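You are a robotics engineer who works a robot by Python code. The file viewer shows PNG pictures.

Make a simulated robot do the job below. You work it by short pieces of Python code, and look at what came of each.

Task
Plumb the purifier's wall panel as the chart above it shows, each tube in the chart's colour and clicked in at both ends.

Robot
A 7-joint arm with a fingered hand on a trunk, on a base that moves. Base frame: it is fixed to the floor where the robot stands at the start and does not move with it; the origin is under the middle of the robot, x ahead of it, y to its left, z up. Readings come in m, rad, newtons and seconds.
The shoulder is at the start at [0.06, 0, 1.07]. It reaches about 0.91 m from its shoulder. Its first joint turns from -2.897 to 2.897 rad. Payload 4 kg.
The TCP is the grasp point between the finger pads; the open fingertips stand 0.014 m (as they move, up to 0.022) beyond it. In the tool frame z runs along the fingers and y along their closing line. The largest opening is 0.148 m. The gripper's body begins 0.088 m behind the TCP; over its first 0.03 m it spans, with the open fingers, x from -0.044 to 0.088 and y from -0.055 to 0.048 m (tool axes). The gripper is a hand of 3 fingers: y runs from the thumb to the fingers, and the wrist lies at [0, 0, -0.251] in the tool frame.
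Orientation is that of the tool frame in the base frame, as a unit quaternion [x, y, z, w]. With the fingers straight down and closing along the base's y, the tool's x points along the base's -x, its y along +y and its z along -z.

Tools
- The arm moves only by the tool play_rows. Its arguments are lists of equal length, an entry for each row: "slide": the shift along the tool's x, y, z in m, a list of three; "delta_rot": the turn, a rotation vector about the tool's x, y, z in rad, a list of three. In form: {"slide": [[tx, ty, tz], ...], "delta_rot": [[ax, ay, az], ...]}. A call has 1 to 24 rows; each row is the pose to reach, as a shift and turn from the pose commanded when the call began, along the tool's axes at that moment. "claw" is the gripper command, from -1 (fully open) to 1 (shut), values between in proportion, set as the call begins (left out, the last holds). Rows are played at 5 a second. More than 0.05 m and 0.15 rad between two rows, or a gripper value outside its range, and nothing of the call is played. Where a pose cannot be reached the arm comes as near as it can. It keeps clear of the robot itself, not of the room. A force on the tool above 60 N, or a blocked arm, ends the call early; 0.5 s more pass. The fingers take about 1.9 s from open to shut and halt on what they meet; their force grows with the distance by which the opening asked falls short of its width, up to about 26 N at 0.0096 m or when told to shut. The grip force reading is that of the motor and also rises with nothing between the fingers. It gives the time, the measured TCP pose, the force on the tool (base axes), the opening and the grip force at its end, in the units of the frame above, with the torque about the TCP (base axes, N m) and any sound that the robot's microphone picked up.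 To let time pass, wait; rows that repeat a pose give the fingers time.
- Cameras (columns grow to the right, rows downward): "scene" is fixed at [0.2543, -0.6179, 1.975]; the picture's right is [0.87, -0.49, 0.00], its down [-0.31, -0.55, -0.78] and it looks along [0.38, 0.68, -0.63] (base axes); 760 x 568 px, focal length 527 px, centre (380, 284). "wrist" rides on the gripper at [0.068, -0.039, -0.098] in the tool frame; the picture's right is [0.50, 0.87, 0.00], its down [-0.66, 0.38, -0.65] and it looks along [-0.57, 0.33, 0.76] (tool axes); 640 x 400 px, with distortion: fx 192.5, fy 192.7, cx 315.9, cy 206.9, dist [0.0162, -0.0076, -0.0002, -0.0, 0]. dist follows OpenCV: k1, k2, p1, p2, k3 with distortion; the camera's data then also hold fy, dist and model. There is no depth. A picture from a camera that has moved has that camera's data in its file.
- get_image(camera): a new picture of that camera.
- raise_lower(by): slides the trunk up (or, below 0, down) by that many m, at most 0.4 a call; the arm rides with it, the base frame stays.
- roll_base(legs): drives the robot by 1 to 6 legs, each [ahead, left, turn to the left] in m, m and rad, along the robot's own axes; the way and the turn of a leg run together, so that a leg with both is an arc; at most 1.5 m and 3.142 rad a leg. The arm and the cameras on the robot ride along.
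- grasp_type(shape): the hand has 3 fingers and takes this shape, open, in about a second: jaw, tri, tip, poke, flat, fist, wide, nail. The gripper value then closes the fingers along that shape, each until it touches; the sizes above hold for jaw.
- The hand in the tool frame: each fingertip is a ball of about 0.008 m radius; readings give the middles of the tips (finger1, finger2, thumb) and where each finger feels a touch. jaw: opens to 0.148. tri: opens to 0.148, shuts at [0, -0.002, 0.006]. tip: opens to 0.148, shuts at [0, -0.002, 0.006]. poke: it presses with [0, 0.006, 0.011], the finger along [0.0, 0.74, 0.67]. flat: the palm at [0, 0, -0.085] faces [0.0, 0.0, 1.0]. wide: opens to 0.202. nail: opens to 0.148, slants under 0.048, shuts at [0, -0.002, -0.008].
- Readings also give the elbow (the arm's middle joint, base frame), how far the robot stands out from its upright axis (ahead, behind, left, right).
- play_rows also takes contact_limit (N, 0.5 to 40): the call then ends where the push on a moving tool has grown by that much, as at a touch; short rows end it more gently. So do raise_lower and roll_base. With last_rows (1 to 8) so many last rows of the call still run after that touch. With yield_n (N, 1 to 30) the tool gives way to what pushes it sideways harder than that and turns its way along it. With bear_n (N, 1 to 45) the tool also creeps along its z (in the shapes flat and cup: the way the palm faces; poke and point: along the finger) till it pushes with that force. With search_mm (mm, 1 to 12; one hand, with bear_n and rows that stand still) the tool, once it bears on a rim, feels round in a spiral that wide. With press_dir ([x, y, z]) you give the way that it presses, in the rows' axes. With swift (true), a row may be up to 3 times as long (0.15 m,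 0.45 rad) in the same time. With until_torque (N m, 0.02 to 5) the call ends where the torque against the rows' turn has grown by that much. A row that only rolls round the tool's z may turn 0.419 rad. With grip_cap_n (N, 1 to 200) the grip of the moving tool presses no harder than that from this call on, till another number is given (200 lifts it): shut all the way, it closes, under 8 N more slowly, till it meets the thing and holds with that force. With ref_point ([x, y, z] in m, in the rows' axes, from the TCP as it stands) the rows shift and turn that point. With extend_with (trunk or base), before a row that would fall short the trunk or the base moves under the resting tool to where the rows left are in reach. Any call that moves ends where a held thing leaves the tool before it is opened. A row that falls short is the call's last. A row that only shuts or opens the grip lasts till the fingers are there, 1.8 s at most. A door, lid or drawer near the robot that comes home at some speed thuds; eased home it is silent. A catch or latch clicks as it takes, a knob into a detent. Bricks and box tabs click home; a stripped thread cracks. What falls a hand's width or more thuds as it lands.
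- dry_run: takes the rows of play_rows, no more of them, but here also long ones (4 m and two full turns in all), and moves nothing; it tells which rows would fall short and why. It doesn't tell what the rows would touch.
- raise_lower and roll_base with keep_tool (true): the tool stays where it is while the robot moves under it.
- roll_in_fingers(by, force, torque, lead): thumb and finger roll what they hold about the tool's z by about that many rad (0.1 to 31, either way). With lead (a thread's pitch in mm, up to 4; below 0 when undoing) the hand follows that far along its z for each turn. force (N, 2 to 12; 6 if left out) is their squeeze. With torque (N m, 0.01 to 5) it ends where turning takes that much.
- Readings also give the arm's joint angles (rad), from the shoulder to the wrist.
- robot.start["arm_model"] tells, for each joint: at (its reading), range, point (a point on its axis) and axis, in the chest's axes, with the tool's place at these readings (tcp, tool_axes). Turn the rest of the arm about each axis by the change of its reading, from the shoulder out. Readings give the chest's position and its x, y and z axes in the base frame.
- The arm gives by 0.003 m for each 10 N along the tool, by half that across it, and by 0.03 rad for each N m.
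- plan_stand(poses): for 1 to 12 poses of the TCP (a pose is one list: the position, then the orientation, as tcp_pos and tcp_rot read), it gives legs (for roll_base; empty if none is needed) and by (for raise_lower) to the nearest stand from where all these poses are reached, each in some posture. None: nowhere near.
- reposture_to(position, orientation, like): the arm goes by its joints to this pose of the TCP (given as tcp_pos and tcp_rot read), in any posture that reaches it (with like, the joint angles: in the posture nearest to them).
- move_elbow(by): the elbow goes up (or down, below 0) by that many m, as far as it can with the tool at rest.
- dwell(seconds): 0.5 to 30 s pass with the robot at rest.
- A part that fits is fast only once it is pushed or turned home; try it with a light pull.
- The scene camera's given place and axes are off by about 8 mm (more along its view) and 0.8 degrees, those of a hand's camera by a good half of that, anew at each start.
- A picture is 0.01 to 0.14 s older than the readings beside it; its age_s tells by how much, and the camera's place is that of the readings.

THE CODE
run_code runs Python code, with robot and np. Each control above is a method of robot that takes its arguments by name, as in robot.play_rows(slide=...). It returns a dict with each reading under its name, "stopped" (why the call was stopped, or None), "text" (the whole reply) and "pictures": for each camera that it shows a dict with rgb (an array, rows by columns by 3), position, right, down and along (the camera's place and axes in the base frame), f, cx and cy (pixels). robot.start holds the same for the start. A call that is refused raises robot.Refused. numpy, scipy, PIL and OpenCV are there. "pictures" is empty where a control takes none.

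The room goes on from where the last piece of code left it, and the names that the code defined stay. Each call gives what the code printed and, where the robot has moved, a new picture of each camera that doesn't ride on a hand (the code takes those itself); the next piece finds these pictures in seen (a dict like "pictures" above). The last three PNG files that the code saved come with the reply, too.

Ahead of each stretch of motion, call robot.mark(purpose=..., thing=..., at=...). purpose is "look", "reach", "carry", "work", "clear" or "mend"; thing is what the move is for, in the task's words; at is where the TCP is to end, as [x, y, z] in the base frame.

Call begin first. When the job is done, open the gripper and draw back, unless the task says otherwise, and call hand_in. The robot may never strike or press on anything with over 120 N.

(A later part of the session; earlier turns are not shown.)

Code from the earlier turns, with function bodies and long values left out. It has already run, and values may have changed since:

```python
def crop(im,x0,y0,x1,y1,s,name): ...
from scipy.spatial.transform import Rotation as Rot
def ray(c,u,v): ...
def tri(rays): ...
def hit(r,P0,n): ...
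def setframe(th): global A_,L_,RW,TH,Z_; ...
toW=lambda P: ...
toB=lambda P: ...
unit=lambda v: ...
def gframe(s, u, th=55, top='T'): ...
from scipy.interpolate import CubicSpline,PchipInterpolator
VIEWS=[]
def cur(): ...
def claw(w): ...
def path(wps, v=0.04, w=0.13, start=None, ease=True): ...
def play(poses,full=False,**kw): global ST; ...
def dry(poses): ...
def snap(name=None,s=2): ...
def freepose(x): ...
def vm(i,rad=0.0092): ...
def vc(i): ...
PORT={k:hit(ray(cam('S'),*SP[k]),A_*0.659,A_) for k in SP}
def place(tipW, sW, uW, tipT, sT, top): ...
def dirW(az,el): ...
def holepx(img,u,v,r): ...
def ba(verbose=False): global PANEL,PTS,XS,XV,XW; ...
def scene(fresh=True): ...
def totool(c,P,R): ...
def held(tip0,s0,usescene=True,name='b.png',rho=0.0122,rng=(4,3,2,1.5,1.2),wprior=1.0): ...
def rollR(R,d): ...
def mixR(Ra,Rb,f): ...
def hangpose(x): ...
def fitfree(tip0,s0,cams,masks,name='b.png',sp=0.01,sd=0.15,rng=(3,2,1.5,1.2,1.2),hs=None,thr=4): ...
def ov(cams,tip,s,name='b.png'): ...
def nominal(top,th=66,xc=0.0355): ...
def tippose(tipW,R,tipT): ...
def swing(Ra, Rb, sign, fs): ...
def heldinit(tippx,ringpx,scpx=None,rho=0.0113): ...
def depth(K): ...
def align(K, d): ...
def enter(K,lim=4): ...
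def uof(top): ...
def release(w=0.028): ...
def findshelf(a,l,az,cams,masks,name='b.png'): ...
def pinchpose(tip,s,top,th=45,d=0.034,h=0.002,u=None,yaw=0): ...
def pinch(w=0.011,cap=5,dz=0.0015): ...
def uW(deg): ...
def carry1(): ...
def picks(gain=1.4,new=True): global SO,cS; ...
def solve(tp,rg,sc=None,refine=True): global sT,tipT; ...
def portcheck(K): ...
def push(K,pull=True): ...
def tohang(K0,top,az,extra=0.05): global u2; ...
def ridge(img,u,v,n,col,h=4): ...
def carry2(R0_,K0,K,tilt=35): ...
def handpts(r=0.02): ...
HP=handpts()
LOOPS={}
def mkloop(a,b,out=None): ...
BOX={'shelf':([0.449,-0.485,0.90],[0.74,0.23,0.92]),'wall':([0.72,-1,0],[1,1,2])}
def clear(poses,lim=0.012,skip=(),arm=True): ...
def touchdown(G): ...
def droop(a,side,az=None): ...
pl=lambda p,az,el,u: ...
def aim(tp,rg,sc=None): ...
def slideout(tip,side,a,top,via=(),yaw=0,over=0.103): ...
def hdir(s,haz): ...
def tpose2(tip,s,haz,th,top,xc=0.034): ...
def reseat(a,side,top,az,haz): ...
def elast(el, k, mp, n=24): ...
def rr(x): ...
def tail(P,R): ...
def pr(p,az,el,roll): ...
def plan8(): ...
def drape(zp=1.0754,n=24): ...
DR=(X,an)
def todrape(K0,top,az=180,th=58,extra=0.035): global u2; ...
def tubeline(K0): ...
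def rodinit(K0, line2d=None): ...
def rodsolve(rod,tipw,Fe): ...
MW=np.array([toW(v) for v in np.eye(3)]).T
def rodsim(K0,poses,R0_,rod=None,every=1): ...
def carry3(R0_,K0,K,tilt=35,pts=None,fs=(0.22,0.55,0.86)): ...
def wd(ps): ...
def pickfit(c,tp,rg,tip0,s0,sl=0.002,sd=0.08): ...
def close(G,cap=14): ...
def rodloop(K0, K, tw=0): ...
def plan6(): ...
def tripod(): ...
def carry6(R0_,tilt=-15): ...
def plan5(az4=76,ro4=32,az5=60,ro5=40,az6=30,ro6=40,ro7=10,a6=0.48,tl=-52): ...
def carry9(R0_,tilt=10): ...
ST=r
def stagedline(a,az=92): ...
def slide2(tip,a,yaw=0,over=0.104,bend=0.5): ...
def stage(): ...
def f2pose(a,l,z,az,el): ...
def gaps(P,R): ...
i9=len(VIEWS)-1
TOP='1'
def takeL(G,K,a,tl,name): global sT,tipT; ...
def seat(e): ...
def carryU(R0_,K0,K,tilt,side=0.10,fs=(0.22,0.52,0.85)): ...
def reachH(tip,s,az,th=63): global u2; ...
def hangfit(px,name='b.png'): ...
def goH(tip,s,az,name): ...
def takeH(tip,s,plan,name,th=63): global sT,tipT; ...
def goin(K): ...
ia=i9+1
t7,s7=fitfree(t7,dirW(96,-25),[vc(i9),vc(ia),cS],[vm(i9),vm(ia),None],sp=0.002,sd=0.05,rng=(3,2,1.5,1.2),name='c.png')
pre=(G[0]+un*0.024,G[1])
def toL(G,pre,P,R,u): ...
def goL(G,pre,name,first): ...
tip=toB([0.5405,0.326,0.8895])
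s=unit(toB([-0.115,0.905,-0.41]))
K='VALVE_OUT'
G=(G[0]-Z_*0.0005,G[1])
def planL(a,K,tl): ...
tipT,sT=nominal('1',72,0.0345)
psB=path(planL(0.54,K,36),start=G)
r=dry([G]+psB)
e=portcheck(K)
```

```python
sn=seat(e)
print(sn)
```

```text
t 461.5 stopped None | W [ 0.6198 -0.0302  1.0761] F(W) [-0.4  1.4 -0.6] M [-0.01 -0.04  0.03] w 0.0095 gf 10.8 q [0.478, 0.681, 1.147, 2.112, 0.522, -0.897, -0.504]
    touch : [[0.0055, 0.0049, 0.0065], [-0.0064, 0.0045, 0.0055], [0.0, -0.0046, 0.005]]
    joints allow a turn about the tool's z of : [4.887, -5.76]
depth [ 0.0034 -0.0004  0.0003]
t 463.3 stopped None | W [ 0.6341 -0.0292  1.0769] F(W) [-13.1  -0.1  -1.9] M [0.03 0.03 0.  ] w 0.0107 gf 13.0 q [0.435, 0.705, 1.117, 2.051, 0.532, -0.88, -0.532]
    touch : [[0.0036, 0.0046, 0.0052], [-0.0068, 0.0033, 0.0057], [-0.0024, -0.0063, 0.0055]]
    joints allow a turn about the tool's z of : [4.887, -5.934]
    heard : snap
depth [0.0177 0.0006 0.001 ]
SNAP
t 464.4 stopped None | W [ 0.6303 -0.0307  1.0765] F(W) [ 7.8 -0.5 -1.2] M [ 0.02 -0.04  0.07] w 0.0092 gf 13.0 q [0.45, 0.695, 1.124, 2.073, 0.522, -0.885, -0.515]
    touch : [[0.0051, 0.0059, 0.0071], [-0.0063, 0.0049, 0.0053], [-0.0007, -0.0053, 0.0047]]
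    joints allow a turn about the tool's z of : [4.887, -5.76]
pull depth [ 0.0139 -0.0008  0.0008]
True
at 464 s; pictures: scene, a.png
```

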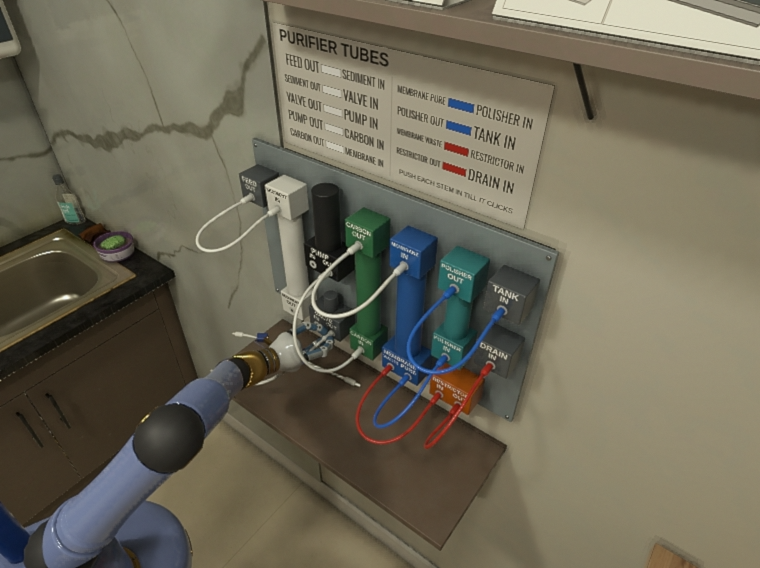

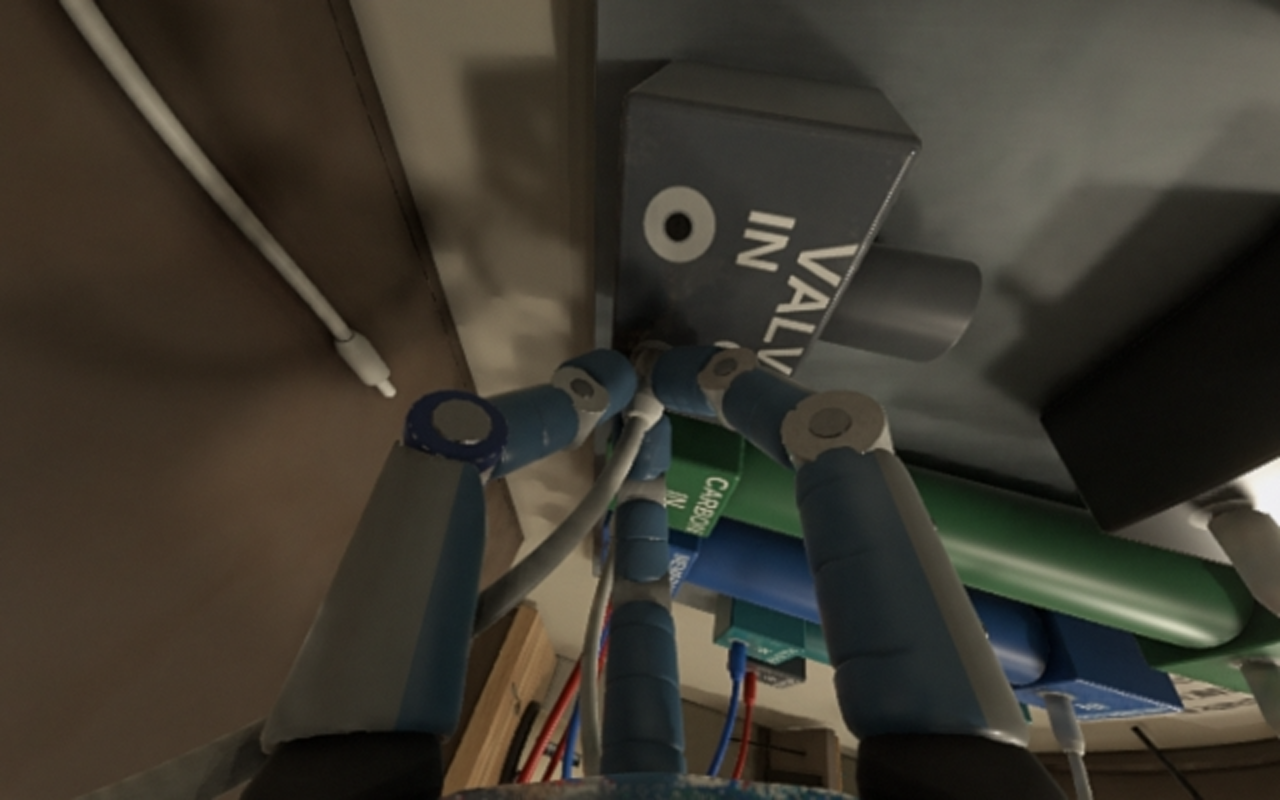

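```python
import inspect
from PIL import Image
cH=scene()
im=cH['rgb'] if isinstance(cH,dict) and 'rgb' in cH else None
print(type(cH), cH.keys() if isinstance(cH,dict) else '')
Image.fromarray(im[290:500,170:430]).resize((1300,1050),Image.BICUBIC).save('a.png')
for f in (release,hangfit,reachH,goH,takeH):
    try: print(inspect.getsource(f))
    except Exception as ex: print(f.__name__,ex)
```

```text
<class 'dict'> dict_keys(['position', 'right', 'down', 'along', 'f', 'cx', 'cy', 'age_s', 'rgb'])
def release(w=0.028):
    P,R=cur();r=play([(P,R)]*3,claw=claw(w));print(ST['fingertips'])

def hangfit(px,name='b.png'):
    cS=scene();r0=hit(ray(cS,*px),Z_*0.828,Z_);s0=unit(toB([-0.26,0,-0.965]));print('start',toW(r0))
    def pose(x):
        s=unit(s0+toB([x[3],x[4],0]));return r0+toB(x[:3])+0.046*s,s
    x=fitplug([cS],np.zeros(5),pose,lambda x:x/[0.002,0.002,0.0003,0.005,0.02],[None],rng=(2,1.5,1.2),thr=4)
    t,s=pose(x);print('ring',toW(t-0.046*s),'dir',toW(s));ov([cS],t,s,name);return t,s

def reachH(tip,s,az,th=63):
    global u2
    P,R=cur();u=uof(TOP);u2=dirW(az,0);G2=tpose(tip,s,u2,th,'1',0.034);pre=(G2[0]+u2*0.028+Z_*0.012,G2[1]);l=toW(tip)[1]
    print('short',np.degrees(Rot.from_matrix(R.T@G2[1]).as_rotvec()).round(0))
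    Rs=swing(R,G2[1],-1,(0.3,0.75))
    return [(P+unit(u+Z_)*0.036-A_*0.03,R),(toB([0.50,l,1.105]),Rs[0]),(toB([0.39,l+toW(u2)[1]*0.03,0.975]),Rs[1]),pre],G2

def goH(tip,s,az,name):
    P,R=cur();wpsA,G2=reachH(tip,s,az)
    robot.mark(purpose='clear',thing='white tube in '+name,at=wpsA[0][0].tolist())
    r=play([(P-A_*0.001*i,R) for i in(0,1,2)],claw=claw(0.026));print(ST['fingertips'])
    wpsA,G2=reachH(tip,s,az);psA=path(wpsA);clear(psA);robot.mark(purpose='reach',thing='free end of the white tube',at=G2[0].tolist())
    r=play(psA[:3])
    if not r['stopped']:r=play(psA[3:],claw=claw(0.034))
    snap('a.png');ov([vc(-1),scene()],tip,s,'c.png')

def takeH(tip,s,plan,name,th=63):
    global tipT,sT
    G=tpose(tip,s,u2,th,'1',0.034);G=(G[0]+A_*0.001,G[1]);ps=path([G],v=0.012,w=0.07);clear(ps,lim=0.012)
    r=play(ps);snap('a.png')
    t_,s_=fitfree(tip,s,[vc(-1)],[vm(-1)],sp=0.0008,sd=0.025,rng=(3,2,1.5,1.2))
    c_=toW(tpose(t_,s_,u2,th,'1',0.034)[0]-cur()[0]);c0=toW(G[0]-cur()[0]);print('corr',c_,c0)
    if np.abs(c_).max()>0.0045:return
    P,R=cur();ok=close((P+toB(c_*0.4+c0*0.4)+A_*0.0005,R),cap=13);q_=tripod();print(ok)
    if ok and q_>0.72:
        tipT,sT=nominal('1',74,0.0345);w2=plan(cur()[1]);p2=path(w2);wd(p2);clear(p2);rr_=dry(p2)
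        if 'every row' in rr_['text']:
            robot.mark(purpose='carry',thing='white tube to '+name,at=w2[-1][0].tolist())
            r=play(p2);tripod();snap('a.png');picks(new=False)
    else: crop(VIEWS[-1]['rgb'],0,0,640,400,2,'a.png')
at 464 s; pictures: a.png
```

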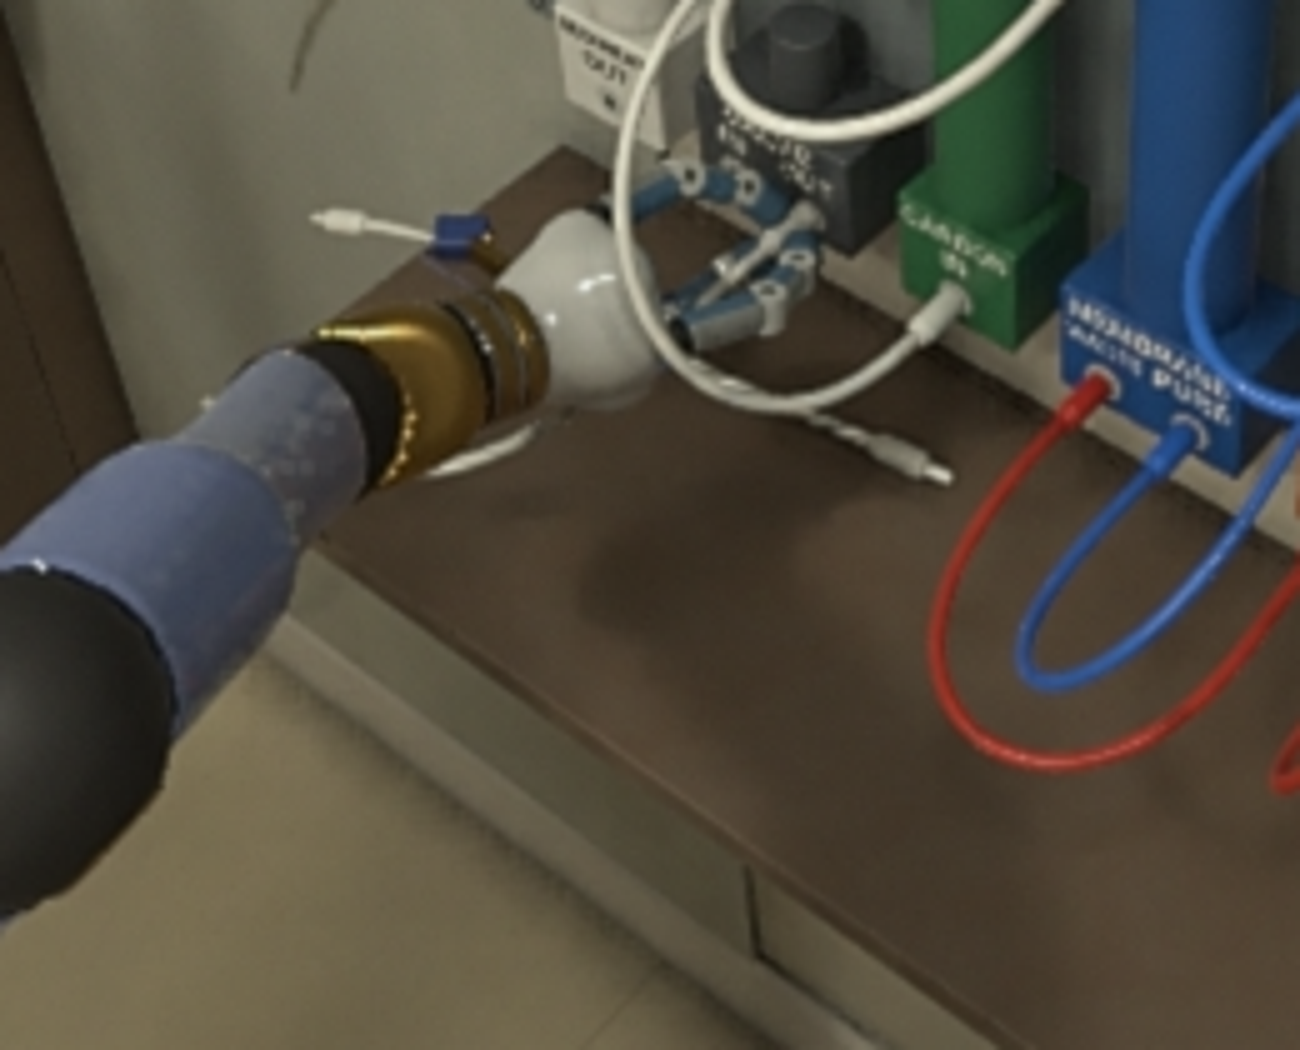

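```python
for px in [(211.4,370.4),(256,385),(266,381.5),(276,376)]:
    print(px,[ (z,toW(hit(ray(cH,*px),Z_*z,Z_)).round(3).tolist()) for z in (0.88,0.90,0.924,0.95,0.98)])
Image.fromarray(im[345:410,185:300]).resize((1380,780),Image.BICUBIC).save('a.png')
```

```text
(211.4, 370.4) [(0.88, [0.489, 0.27, 0.88]), (0.9, [0.48, 0.253, 0.9]), (0.924, [0.469, 0.233, 0.924]), (0.95, [0.458, 0.211, 0.95]), (0.98, [0.444, 0.185, 0.98])]
(256, 385) [(0.88, [0.528, 0.135, 0.88]), (0.9, [0.518, 0.121, 0.9]), (0.924, [0.506, 0.103, 0.924]), (0.95, [0.494, 0.084, 0.95]), (0.98, [0.479, 0.062, 0.98])]
(266, 381.5) [(0.88, [0.552, 0.123, 0.88]), (0.9, [0.542, 0.109, 0.9]), (0.924, [0.53, 0.091, 0.924]), (0.95, [0.517, 0.073, 0.95]), (0.98, [0.502, 0.051, 0.98])]
(276, 376) [(0.88, [0.582, 0.116, 0.88]), (0.9, [0.571, 0.101, 0.9]), (0.924, [0.559, 0.084, 0.924]), (0.95, [0.545, 0.066, 0.95]), (0.98, [0.529, 0.044, 0.98])]
at 464 s; pictures: a.png
```

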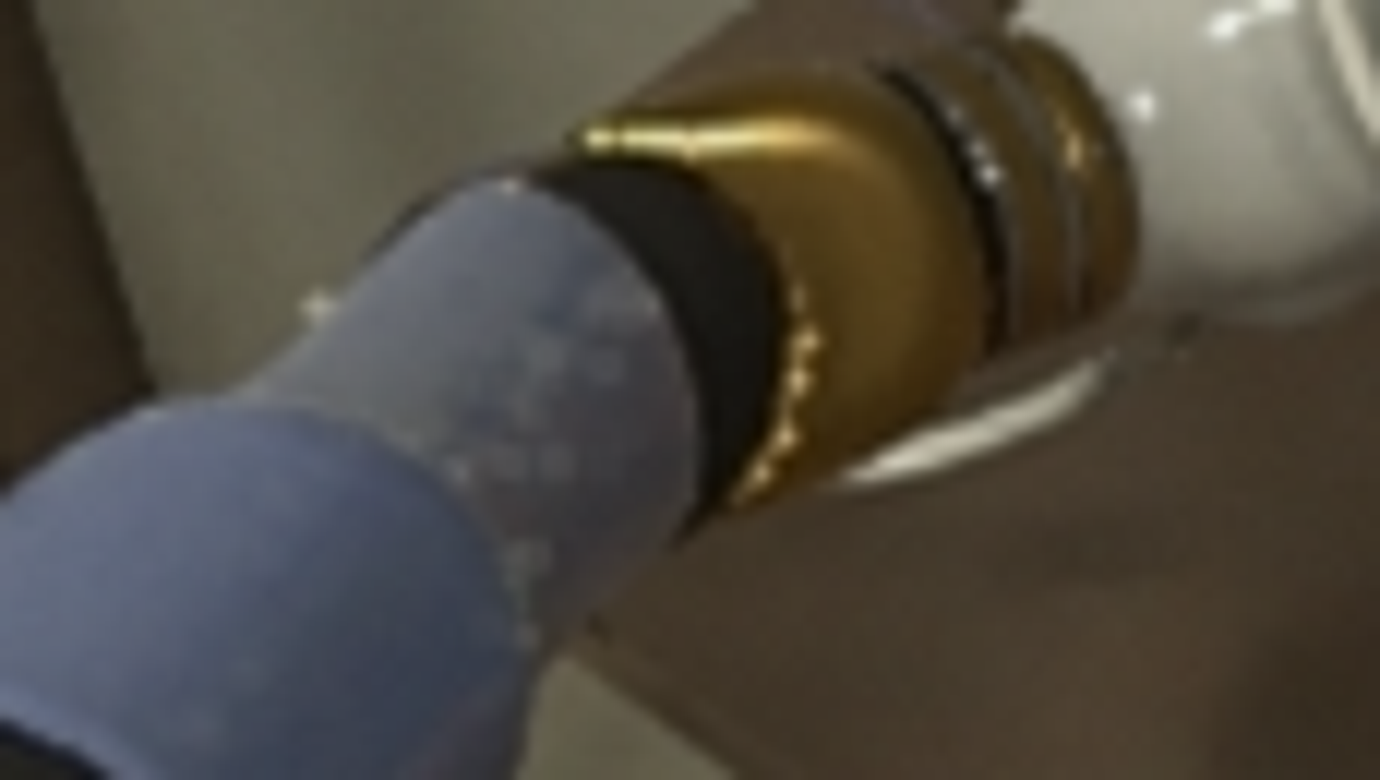

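```python
cw=vc(-1)
print(BOX); print(LOOPS.keys()); print(toW(cur()[0]), MW@cur()[1])
print(DR[0][::2].round(3))
crop(VIEWS[-1]['rgb'],0,200,340,400,4,'a.png')
```

```text
{'shelf': ([0.449, -0.485, 0.9], [0.74, 0.23, 0.92]), 'wall': ([0.736, -1, 0], [1, 1, 2]), 'FEED_OUT': ([0.656, np.float64(0.15202931876940604), 1.357], [0.73, np.float64(0.22202931876940604), 1.42]), 'SED_IN': ([0.656, np.float64(0.06673217816885986), 1.057], [0.73, np.float64(0.13673217816885985), 1.42]), 'CARB_OUT': ([0.656, np.float64(-0.15878479080290592), 1.057], [0.73, np.float64(-0.08878479080290591), 1.42]), 'MEM_IN': ([0.656, np.float64(-0.2820156562500011), 1.057], [0.73, np.float64(-0.18601565625000105), 1.42]), 'POL_OUT': ([0.656, np.float64(-0.3783686930482666), 1.177], [0.73, np.float64(-0.30836869304826653), 1.42]), 'TANK_IN': ([0.656, np.float64(-0.47481144740130554), 1.357], [0.73, np.float64(-0.4048114474013055), 1.42]), 'DRAIN_IN': ([0.656, np.float64(-0.47351792787941427), 1.217], [0.73, np.float64(-0.4035179278794143), 1.28]), 'VALVE': ([0.656, -0.056, 1.057], [0.73, 0.04, 1.15]), 'PUMP': ([0.656, -0.062, 1.247], [0.73, 0.035, 1.42]), 'RES': ([0.656, -0.412, 1.057], [0.73, -0.315, 1.115]), 'splash': ([0.725, 0.146, 0.5], [1, 1, 2]), 'plate': ([0.718, -0.49, 1.02], [1, 0.245, 1.46])}
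dict_keys(['FEED_OUT', 'POL_OUT', 'CARB_OUT', 'RES_IN', 'MEM_PURE', 'RES_OUT', 'CARB_IN'])
[ 0.6303 -0.0307  1.0765] [[ 0.2334  0.1672  0.9579]
 [ 0.8952 -0.4217 -0.1445]
 [ 0.3798  0.8912 -0.2481]]
[[0.626 1.075]
 [0.598 1.071]
 [0.571 1.059]
 [0.548 1.042]
 [0.526 1.023]
 [0.506 1.002]
 [0.487 0.98 ]
 [0.469 0.957]
 [0.453 0.933]
 [0.438 0.908]
 [0.425 0.882]
 [0.413 0.856]
 [0.402 0.829]]
at 464 s; pictures: a.png
```

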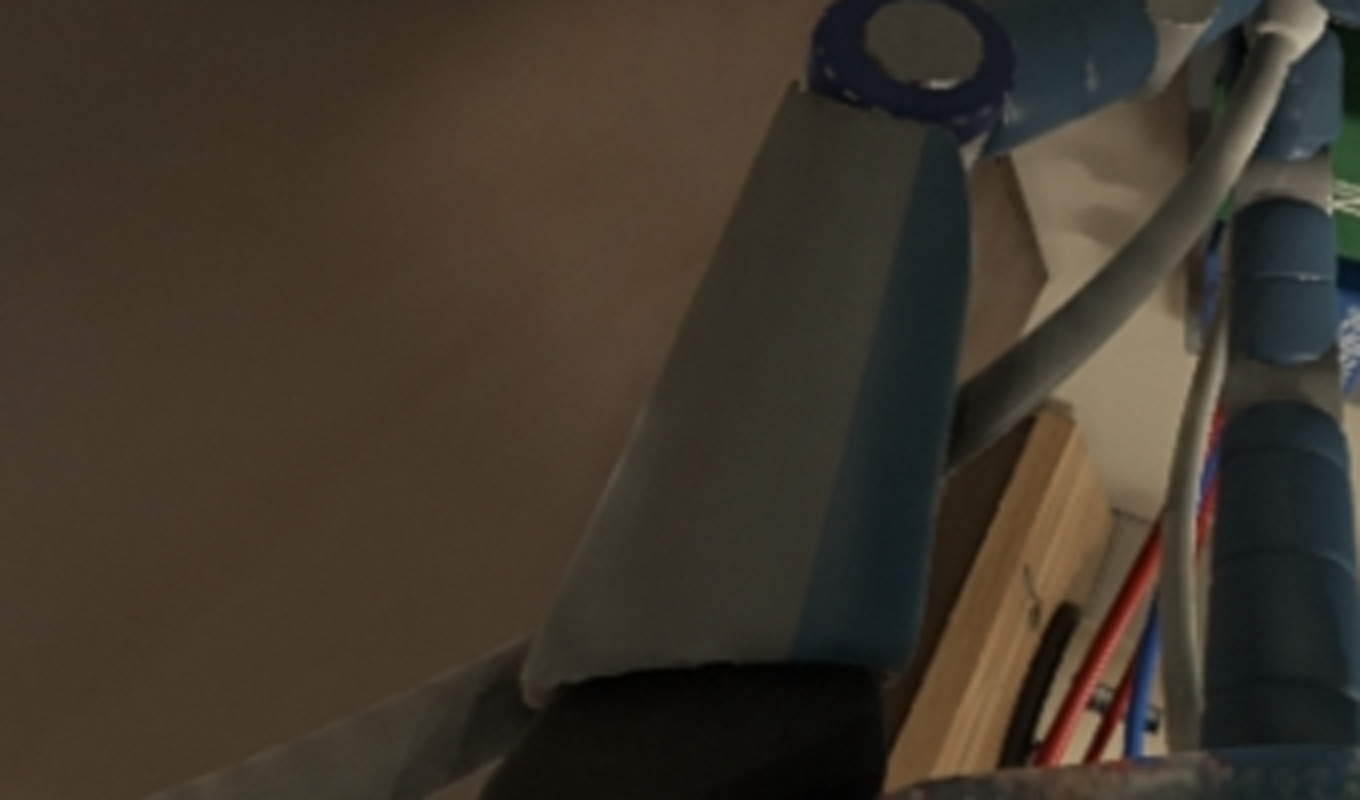

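```python
for pw_ in [(310,220),(290,270),(242,305),(125,369),(90,387),(70,396)]:
    o=[]
    for ps_ in [(326,336),(320,342),(312,349),(276,376),(271,379),(266,381.5),(261,383.5),(256,385)]:
        X,d=tri([ray(cw,*pw_),ray(cH,*ps_)]);o.append((round(2*d[0],4),ps_,toW(X).round(3).tolist()))
    print(pw_,sorted(o)[:2])
```

```text
(310, 220) [(np.float64(0.0005), (320, 342), [0.616, -0.031, 1.075]), (np.float64(0.0152), (326, 336), [0.628, -0.038, 1.079])]
(290, 270) [(np.float64(0.0023), (312, 349), [0.586, -0.032, 1.075]), (np.float64(0.0236), (320, 342), [0.599, -0.042, 1.08])]
(242, 305) [(np.float64(0.0269), (312, 349), [0.576, -0.031, 1.068]), (np.float64(0.0507), (320, 342), [0.587, -0.038, 1.073])]
(125, 369) [(np.float64(0.044), (276, 376), [0.519, -0.002, 1.041]), (np.float64(0.057), (271, 379), [0.513, 0.0, 1.04])]
(90, 387) [(np.float64(0.038), (276, 376), [0.517, -0.001, 1.038]), (np.float64(0.0512), (271, 379), [0.511, 0.001, 1.037])]
(70, 396) [(np.float64(0.035), (276, 376), [0.516, -0.001, 1.036]), (np.float64(0.0481), (271, 379), [0.51, 0.001, 1.035])]
at 464 s; pictures: none, as the robot has not moved
```

```python
def dense(X,step=0.006):
    X=np.array(X,float);t=np.r_[0,np.cumsum(np.linalg.norm(np.diff(X,axis=0),axis=1))];return PchipInterpolator(t,X)(np.linspace(0,t[-1],int(t[-1]/step)))
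H7=dense([[0.626,-0.032,1.075],[0.58,-0.03,1.066],[0.54,-0.005,1.03],[0.519,0.03,1.0],[0.494,0.084,0.95],[0.48,0.14,0.927],[0.469,0.233,0.924]])
LOOPS['T7']=H7[4:]
LOOPS['T9']=dense([[0.6116,0.32,0.897],[0.62,0.23,0.9235],[0.655,-0.085,0.9235]])
sD=unit(toB([-0.26,0,-0.965]))
RD=gframe(sD,dirW(190,0),63,'1');print(MW@RD)
P,R=cur();u=uof(TOP)
print('short',np.degrees(Rot.from_matrix(R.T@RD).as_rotvec()).round(0))
Rs=swing(R,RD,-1,(0.35,0.8))
wps=[(P+unit(u+Z_)*0.036-A_*0.03,R),(toB([0.56,0.04,1.125]),Rs[0]),(toB([0.55,0.09,1.06]),Rs[1]),(toB([0.545,0.10,1.0]),RD)]
ps=path(wps);clear(ps,lim=0.02);wd(ps);rr=dry(ps)
```

```text
[[-0.7485 -0.6324  0.1994]
 [-0.6305  0.7719  0.0816]
 [-0.2055 -0.0647 -0.9765]]
short [  41.   78. -134.]
turn [  41.   78. -134.]
  near VALVE [(0, 'f', 0.019)]
  near loop T7 [(0, 'f', 0.01)]
  near loop CARB_IN [(1, 'f', 0.016), (2, 'f', 0.019)]
wrist-shoulder min 0.357 max 0.535
24 rows; dry: every row is in reach
fingertips at the last pose, as now bent (base frame): [[0.449, 0.298, 0.991], [0.458, 0.318, 0.995], [0.468, 0.3, 0.995]]
at 464 s; pictures: scene
```

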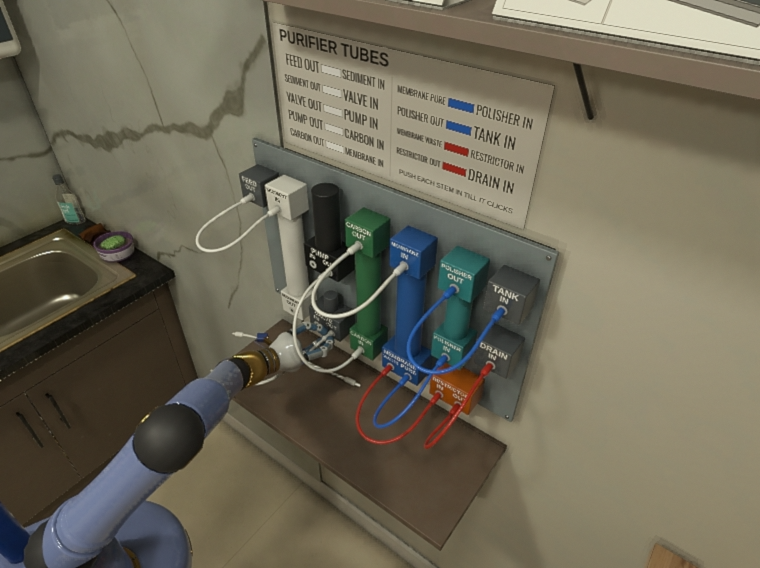

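```python
robot.mark(purpose='clear',thing='white tube in VALVE OUT',at=wps[0][0].tolist())
r=play([(P-A_*0.001*i,R) for i in(0,1,2)],claw=claw(0.026));print(ST['fingertips'])
ps=path(wps)
robot.mark(purpose='reach',thing='free end of the white tube',at=wps[-1][0].tolist())
r=play(ps);snap('a.png');cH2=scene()
Image.fromarray(cH2['rgb'][290:500,170:430]).resize((1300,1050),Image.BICUBIC).save('b.png')
```

```text
t 467.4 stopped None | W [ 0.6247 -0.0317  1.0766] F(W) [-0.1 -0.8  0.9] M [-0.   -0.03  0.02] w 0.026 gf 0.1 q [0.457, 0.684, 1.126, 2.089, 0.522, -0.888, -0.504]
    joints allow a turn about the tool's z of : [4.887, -5.76]
[[0.0189, 0.0101, 0.0058], [-0.0183, 0.011, 0.0066], [0.0003, -0.0207, 0.0052]]
t 472.6 stopped None | W [0.5452 0.1006 0.9983] F(W) [ 0.3 -0.2  0.2] M [ 0.    0.   -0.03] w 0.0263 gf 0.1 q [0.082, 0.749, 1.063, 1.484, -0.728, 1.096, -1.602]
    joints allow a turn about the tool's z of : [5.76, -1.571]
at 473 s; pictures: scene, a.png, b.png
```

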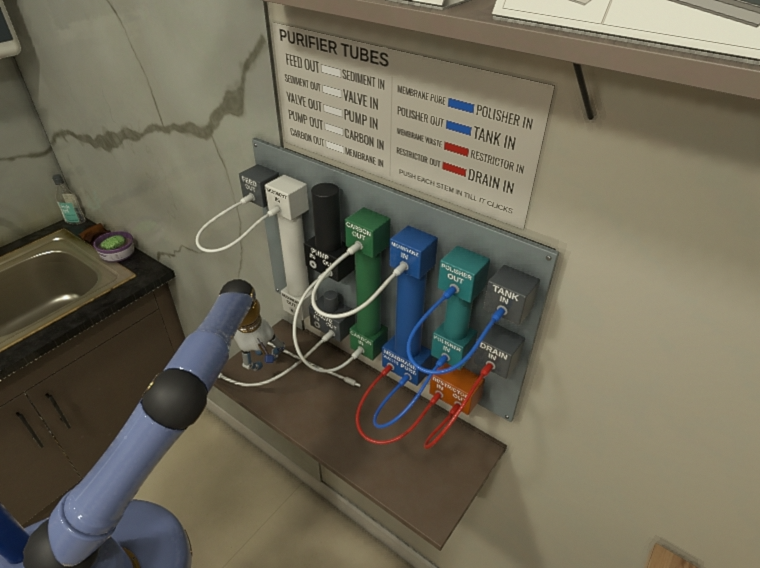

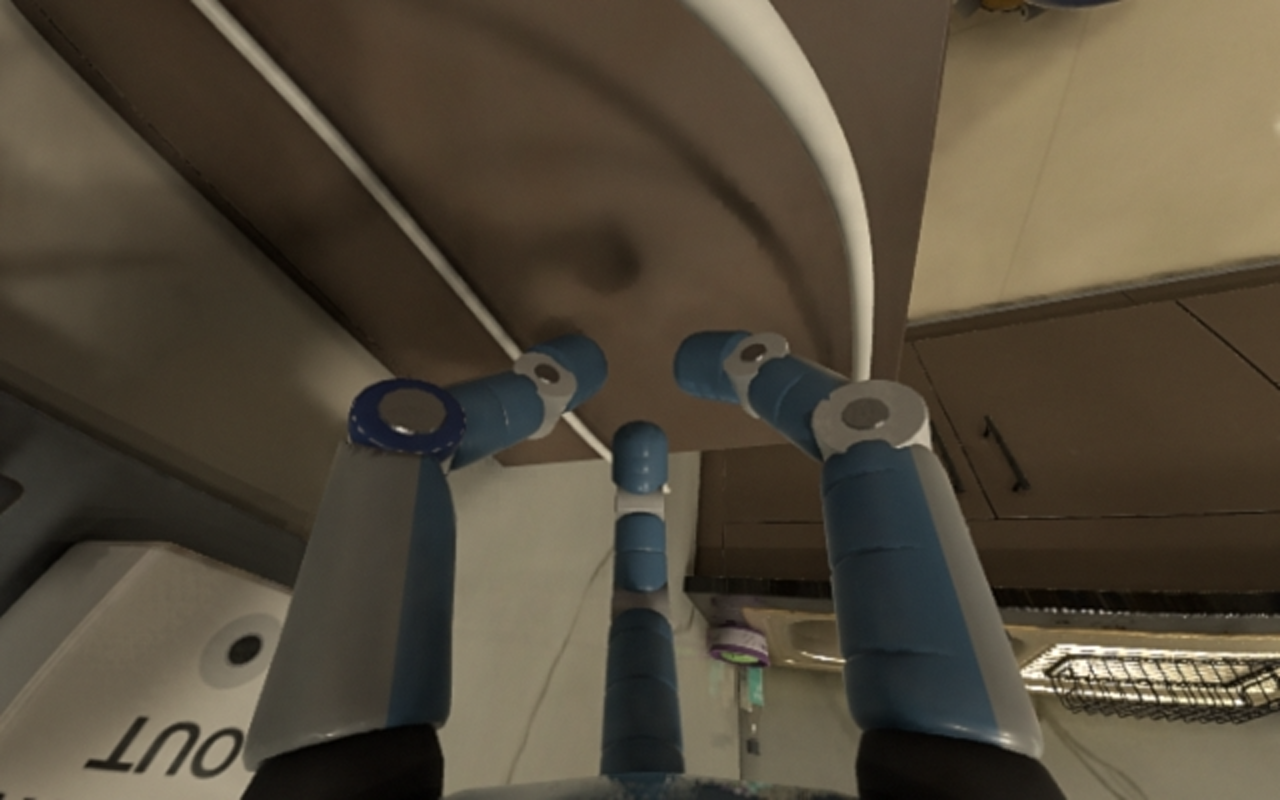

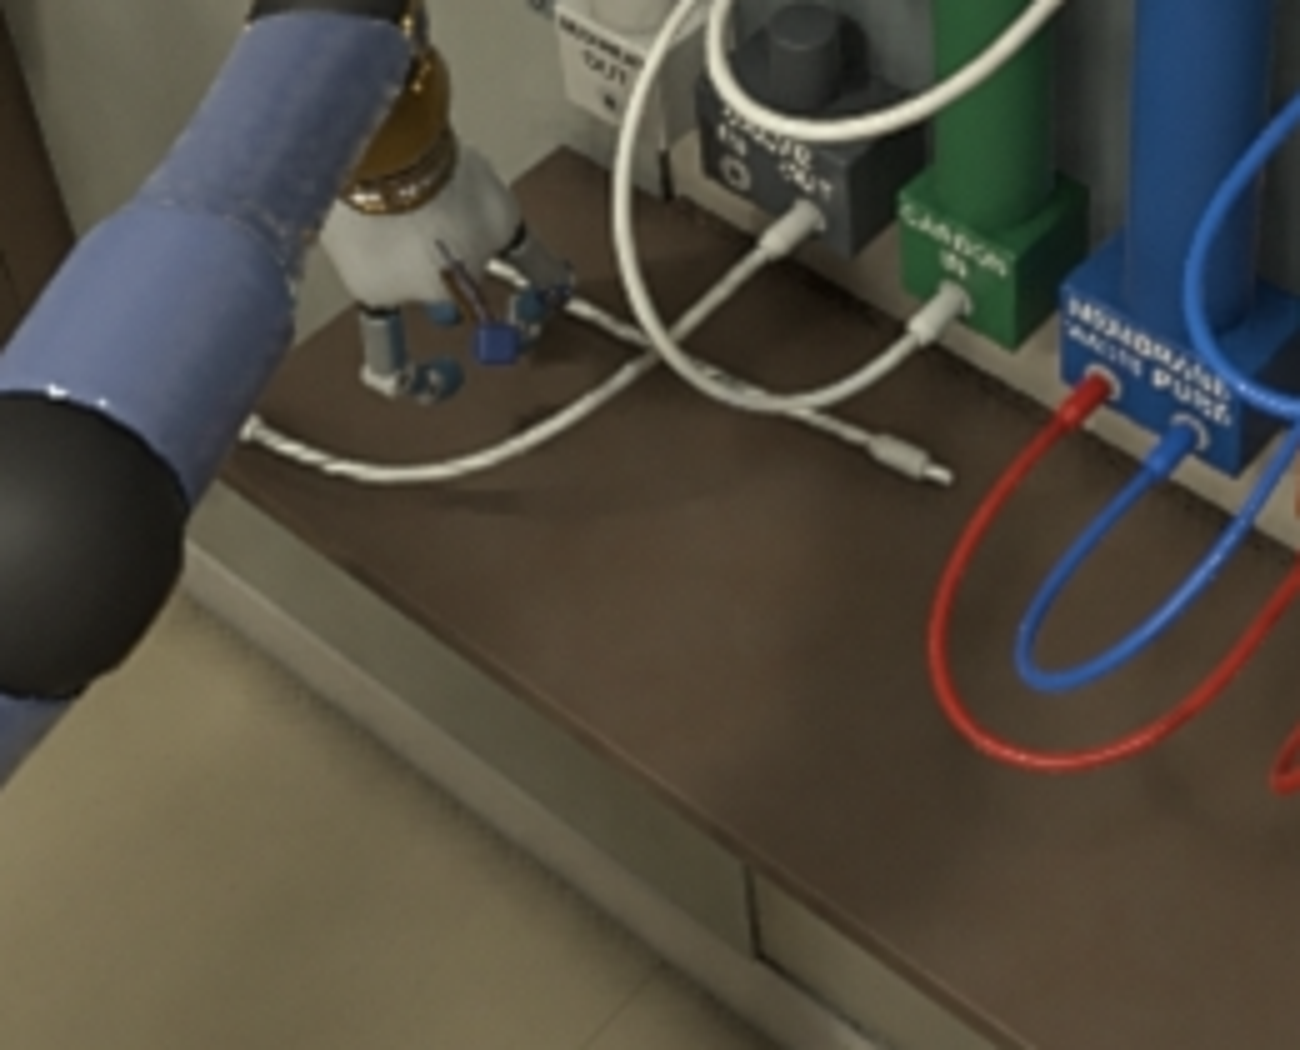

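```python
cw=vc(-1)
sc=dense(np.array([(250,430),(330,465),(400,473),(480,460),(560,420),(640,365),(720,295)])/5+[170,290],0.3)
pts=[]
for pw_ in [(362,0),(400,50),(424,100),(431,150),(430.5,187.5)]:
    o=[]
    for ps_ in sc:
        X,d=tri([ray(cw,*pw_),ray(cH2,*ps_)]);o.append((round(2*d[0],4),tuple(ps_.round(1)),toW(X).round(3).tolist()))
    print(pw_,sorted(o)[0]);pts.append(sorted(o)[0][2])
print('ring',toW(hit(ray(cH2,220,376),Z_*0.9255,Z_)))
print('cam',toW(cw['position']))
print(HP.round(3))
```

```text
(362, 0) (np.float64(0.0), (np.float64(272.8), np.float64(379.3)), [0.503, 0.025, 1.005])
(400, 50) (np.float64(0.0), (np.float64(265.8), np.float64(382.0)), [0.494, 0.041, 0.993])
(424, 100) (np.float64(0.0), (np.float64(256.1), np.float64(384.1)), [0.483, 0.067, 0.976])
(431, 150) (np.float64(0.0002), (np.float64(242.2), np.float64(384.0)), [0.474, 0.112, 0.953])
(430.5, 187.5) (np.float64(0.0003), (np.float64(227.3), np.float64(380.1)), [0.468, 0.166, 0.934])
ring [0.4697 0.1986 0.9255]
cam [0.5021 0.0218 1.0779]
[[ 0.017  0.01   0.006  0.008  0.   ]
 [ 0.022  0.013  0.001  0.008  0.   ]
 [ 0.028  0.016 -0.004  0.009  0.   ]
 [ 0.033  0.019 -0.009  0.009  0.   ]
 [ 0.038  0.022 -0.02   0.01   0.   ]
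 [ 0.043  0.025 -0.031  0.01   0.   ]
 [ 0.048  0.027 -0.042  0.011  0.   ]
 [ 0.043  0.025 -0.059  0.012  0.   ]
 [ 0.039  0.023 -0.077  0.012  0.   ]
 [-0.017  0.01   0.006  0.008  0.   ]
 [-0.022  0.013  0.001  0.008  0.   ]
 [-0.028  0.016 -0.004  0.009  0.   ]
 [-0.033  0.019 -0.009  0.009  0.   ]
 [-0.038  0.022 -0.02   0.01   0.   ]
 [-0.043  0.025 -0.031  0.01   0.   ]
 [-0.048  0.027 -0.042  0.011  0.   ]
 [-0.043  0.025 -0.059  0.012  0.   ]
 [-0.039  0.023 -0.077  0.012  0.   ]
 [ 0.    -0.02   0.006  0.008  0.   ]
 [ 0.    -0.026  0.001  0.008  0.   ]
 [ 0.    -0.032 -0.004  0.009  0.   ]
 [ 0.    -0.038 -0.009  0.009  0.   ]
 [ 0.    -0.044 -0.02   0.01   0.   ]
 [ 0.    -0.049 -0.031  0.01   0.   ]
 [ 0.    -0.055 -0.042  0.011  0.   ]
 [ 0.    -0.05  -0.059  0.012  0.   ]
 [ 0.    -0.045 -0.077  0.012  0.   ]
 [ 0.     0.    -0.115  0.047  1.   ]
 [ 0.     0.    -0.14   0.044  1.   ]
 [ 0.     0.    -0.18   0.036  1.   ]
 [ 0.     0.    -0.215  0.036  1.   ]
 [ 0.     0.    -0.251  0.046  1.   ]
 [ 0.073 -0.042 -0.104  0.02   2.   ]
 [ 0.06  -0.035 -0.135  0.008  2.   ]
 [ 0.045 -0.026 -0.16   0.008  2.   ]]
at 473 s; pictures: none, as the robot has not moved
```

```python
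LOOPS.pop('T7')
wps=[(toB([0.525,0.103,0.955]),RD),(toB([0.495,0.095,0.947]),RD),(toB([0.452,0.065,0.946]),RD),(toB([0.435,0.022,0.944]),RD),(toB([0.405,0.008,0.935]),RD)]
ps=path(wps,v=0.018);clear(ps,lim=0.01);wd(ps);rr=dry(ps)
if 'every row' in rr['text']:
    robot.mark(purpose='carry',thing='free end of the white tube, over the shelf edge',at=wps[-1][0].tolist())
    r=play(ps);snap('a.png');cH=scene()
    Image.fromarray(cH['rgb'][320:530,170:430]).resize((1300,1050),Image.BICUBIC).save('b.png')
```

```text
near shelf [(4, 'f', 0.01), (5, 'f', 0.009), (6, 'f', 0.008)]
wrist-shoulder min 0.375 max 0.533
14 rows; dry: every row is in reach
fingertips at the last pose, as now bent (base frame): [[0.353, 0.156, 0.924], [0.369, 0.188, 0.932], [0.389, 0.157, 0.931]]
t 475.9 stopped None | W [0.4044 0.0083 0.9346] F(W) [ 0.5  0.2 -0.1] M [0.03 0.01 0.03] w 0.0263 gf 0.0 q [0.639, 0.489, 1.222, 2.171, -0.665, 0.668, -1.676]
    joints allow a turn about the tool's z of : [5.411, -1.745]
at 476 s; pictures: scene, a.png, b.png
```

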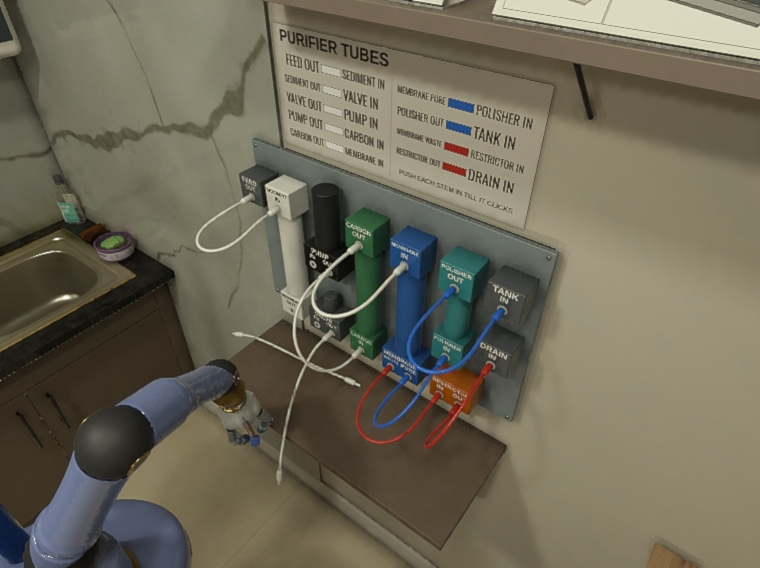

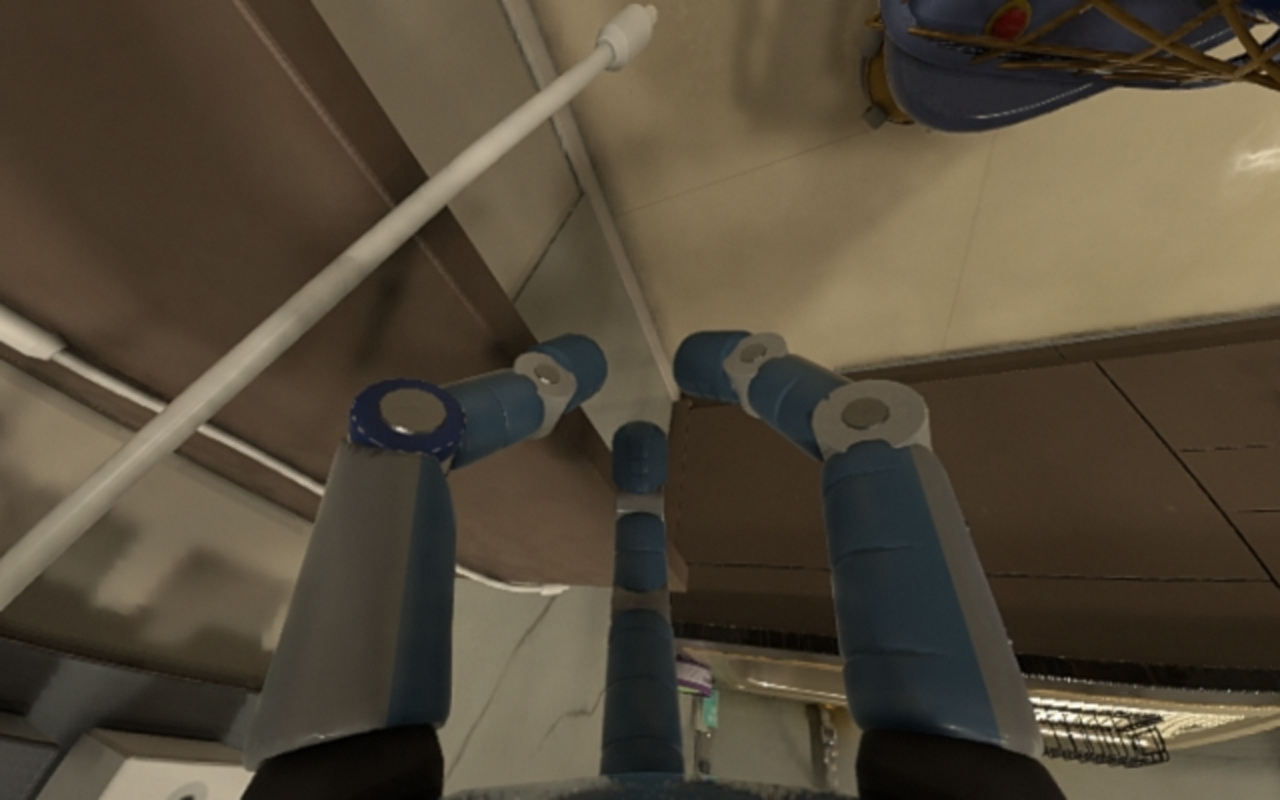

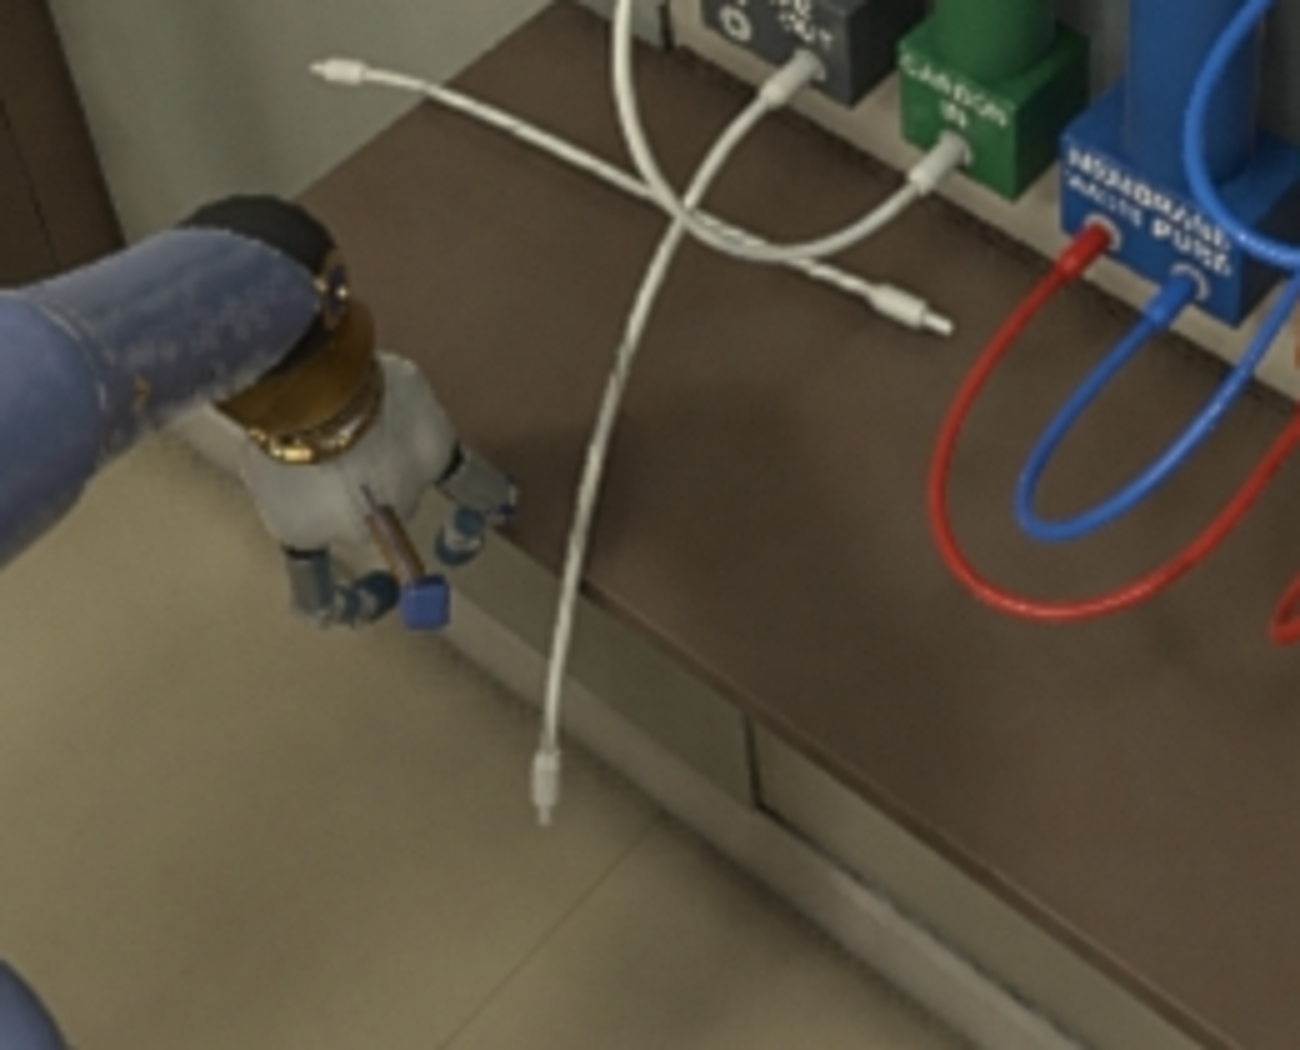

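```python
K0,K='VALVE_OUT','PUMP_IN'
cw=vc(-1)
ring,d1=tri([ray(cw,305,28),ray(cH,279.4,470.4)]);tp,d2=tri([ray(cw,325,6),ray(cH,278.8,484.4)])
print(toW(ring),d1,toW(tp),d2,np.linalg.norm(tp-ring))
s=unit(unit(tp-ring)+sD);tip=ring+0.046*s
tip,s=fitfree(tip,s,[cw,cH],[None,None],sp=0.003,sd=0.06,rng=(3,2,1.5,1.2))
print('ring',toW(tip-0.046*s))
```

```text
[ 0.4085 -0.0632  0.8208] [np.float64(0.0004658029407584969), np.float64(0.00046580294075874453)] [ 0.3959 -0.0681  0.7804] [np.float64(0.00028479483893048064), np.float64(0.00028479483893059367)] 0.042559237415224015
fit n [84, 61] rms 0.35 sd [0.0001 0.0001 0.0006 0.0039 0.0057]
tip W [ 0.3958 -0.0679  0.7846] dir W [-0.2519 -0.0772 -0.9647]
ring [ 0.4074 -0.0643  0.8289]
at 476 s; pictures: b.png
```

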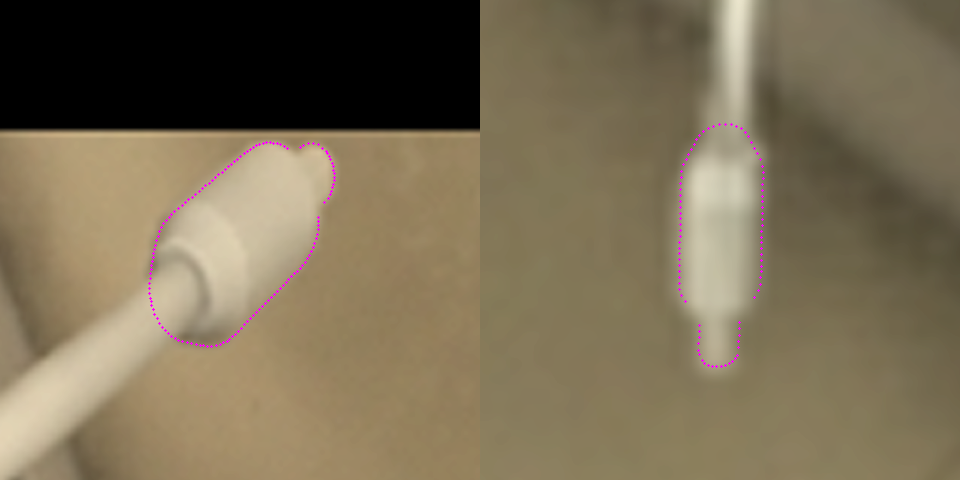

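```python
TOP='1';tipT,sT=nominal('1',74,0.0345)
for tl in (-60,-45,-30,-15,0,15,30,45,60,75):
    F=place(PORT[K]+A_*0.016,A_,uW(tl),tipT,sT,TOP);F0=place(PORT[K]-A_*0.014,A_,uW(tl),tipT,sT,TOP)
    print('tilt',tl);clear([F0,F],lim=0.03,arm=False,skip=('PUMP',))
print(LOOPS['CARB_IN'][:30:2].round(3))
```

```text
tilt -60
  near loop CARB_IN [(0, 'f', 0.013), (1, 'p', 0.009)]
tilt -45
  near loop CARB_IN [(0, 'f', 0.015), (1, 'f', 0.009)]
tilt -30
  near loop CARB_IN [(0, 'f', 0.007), (1, 'f', 0.004)]
tilt -15
  near loop FEED_OUT [(0, 'c', 0.024), (1, 'c', 0.021)]
  near loop CARB_IN [(0, 'f', -0.004), (1, 'f', -0.003)]
tilt 0
  near loop FEED_OUT [(0, 'c', 0.018), (1, 'c', 0.019)]
  near loop CARB_IN [(0, 'f', -0.004), (1, 'f', -0.009)]
tilt 15
  near loop CARB_IN [(0, 'f', -0.001), (1, 'f', -0.008)]
tilt 30
  near loop CARB_IN [(0, 'f', 0.004), (1, 'f', -0.001)]
tilt 45
  near loop CARB_IN [(0, 'f', 0.012), (1, 'f', 0.008)]
  near SED_IN [(1, 'f', 0.026)]
tilt 60
  near loop CARB_IN [(0, 'f', 0.02), (1, 'f', 0.016)]
  near SED_IN [(1, 'f', 0.021)]
tilt 75
  near loop CARB_IN [(0, 'f', 0.026), (1, 'f', 0.024)]
  near SED_IN [(1, 'f', 0.018)]
[[ 0.651 -0.123  1.076]
 [ 0.605 -0.122  1.076]
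 [ 0.563 -0.115  1.086]
 [ 0.53  -0.099  1.108]
 [ 0.512 -0.08   1.143]
 [ 0.514 -0.062  1.182]
 [ 0.533 -0.048  1.218]
 [ 0.565 -0.04   1.247]
 [ 0.605 -0.037  1.264]
 [ 0.651 -0.036  1.266]
 [ 0.615 -0.123  1.076]
 [ 0.573 -0.117  1.083]
 [ 0.537 -0.104  1.102]
 [ 0.515 -0.085  1.134]
 [ 0.512 -0.066  1.172]]
at 476 s; pictures: none, as the robot has not moved
```

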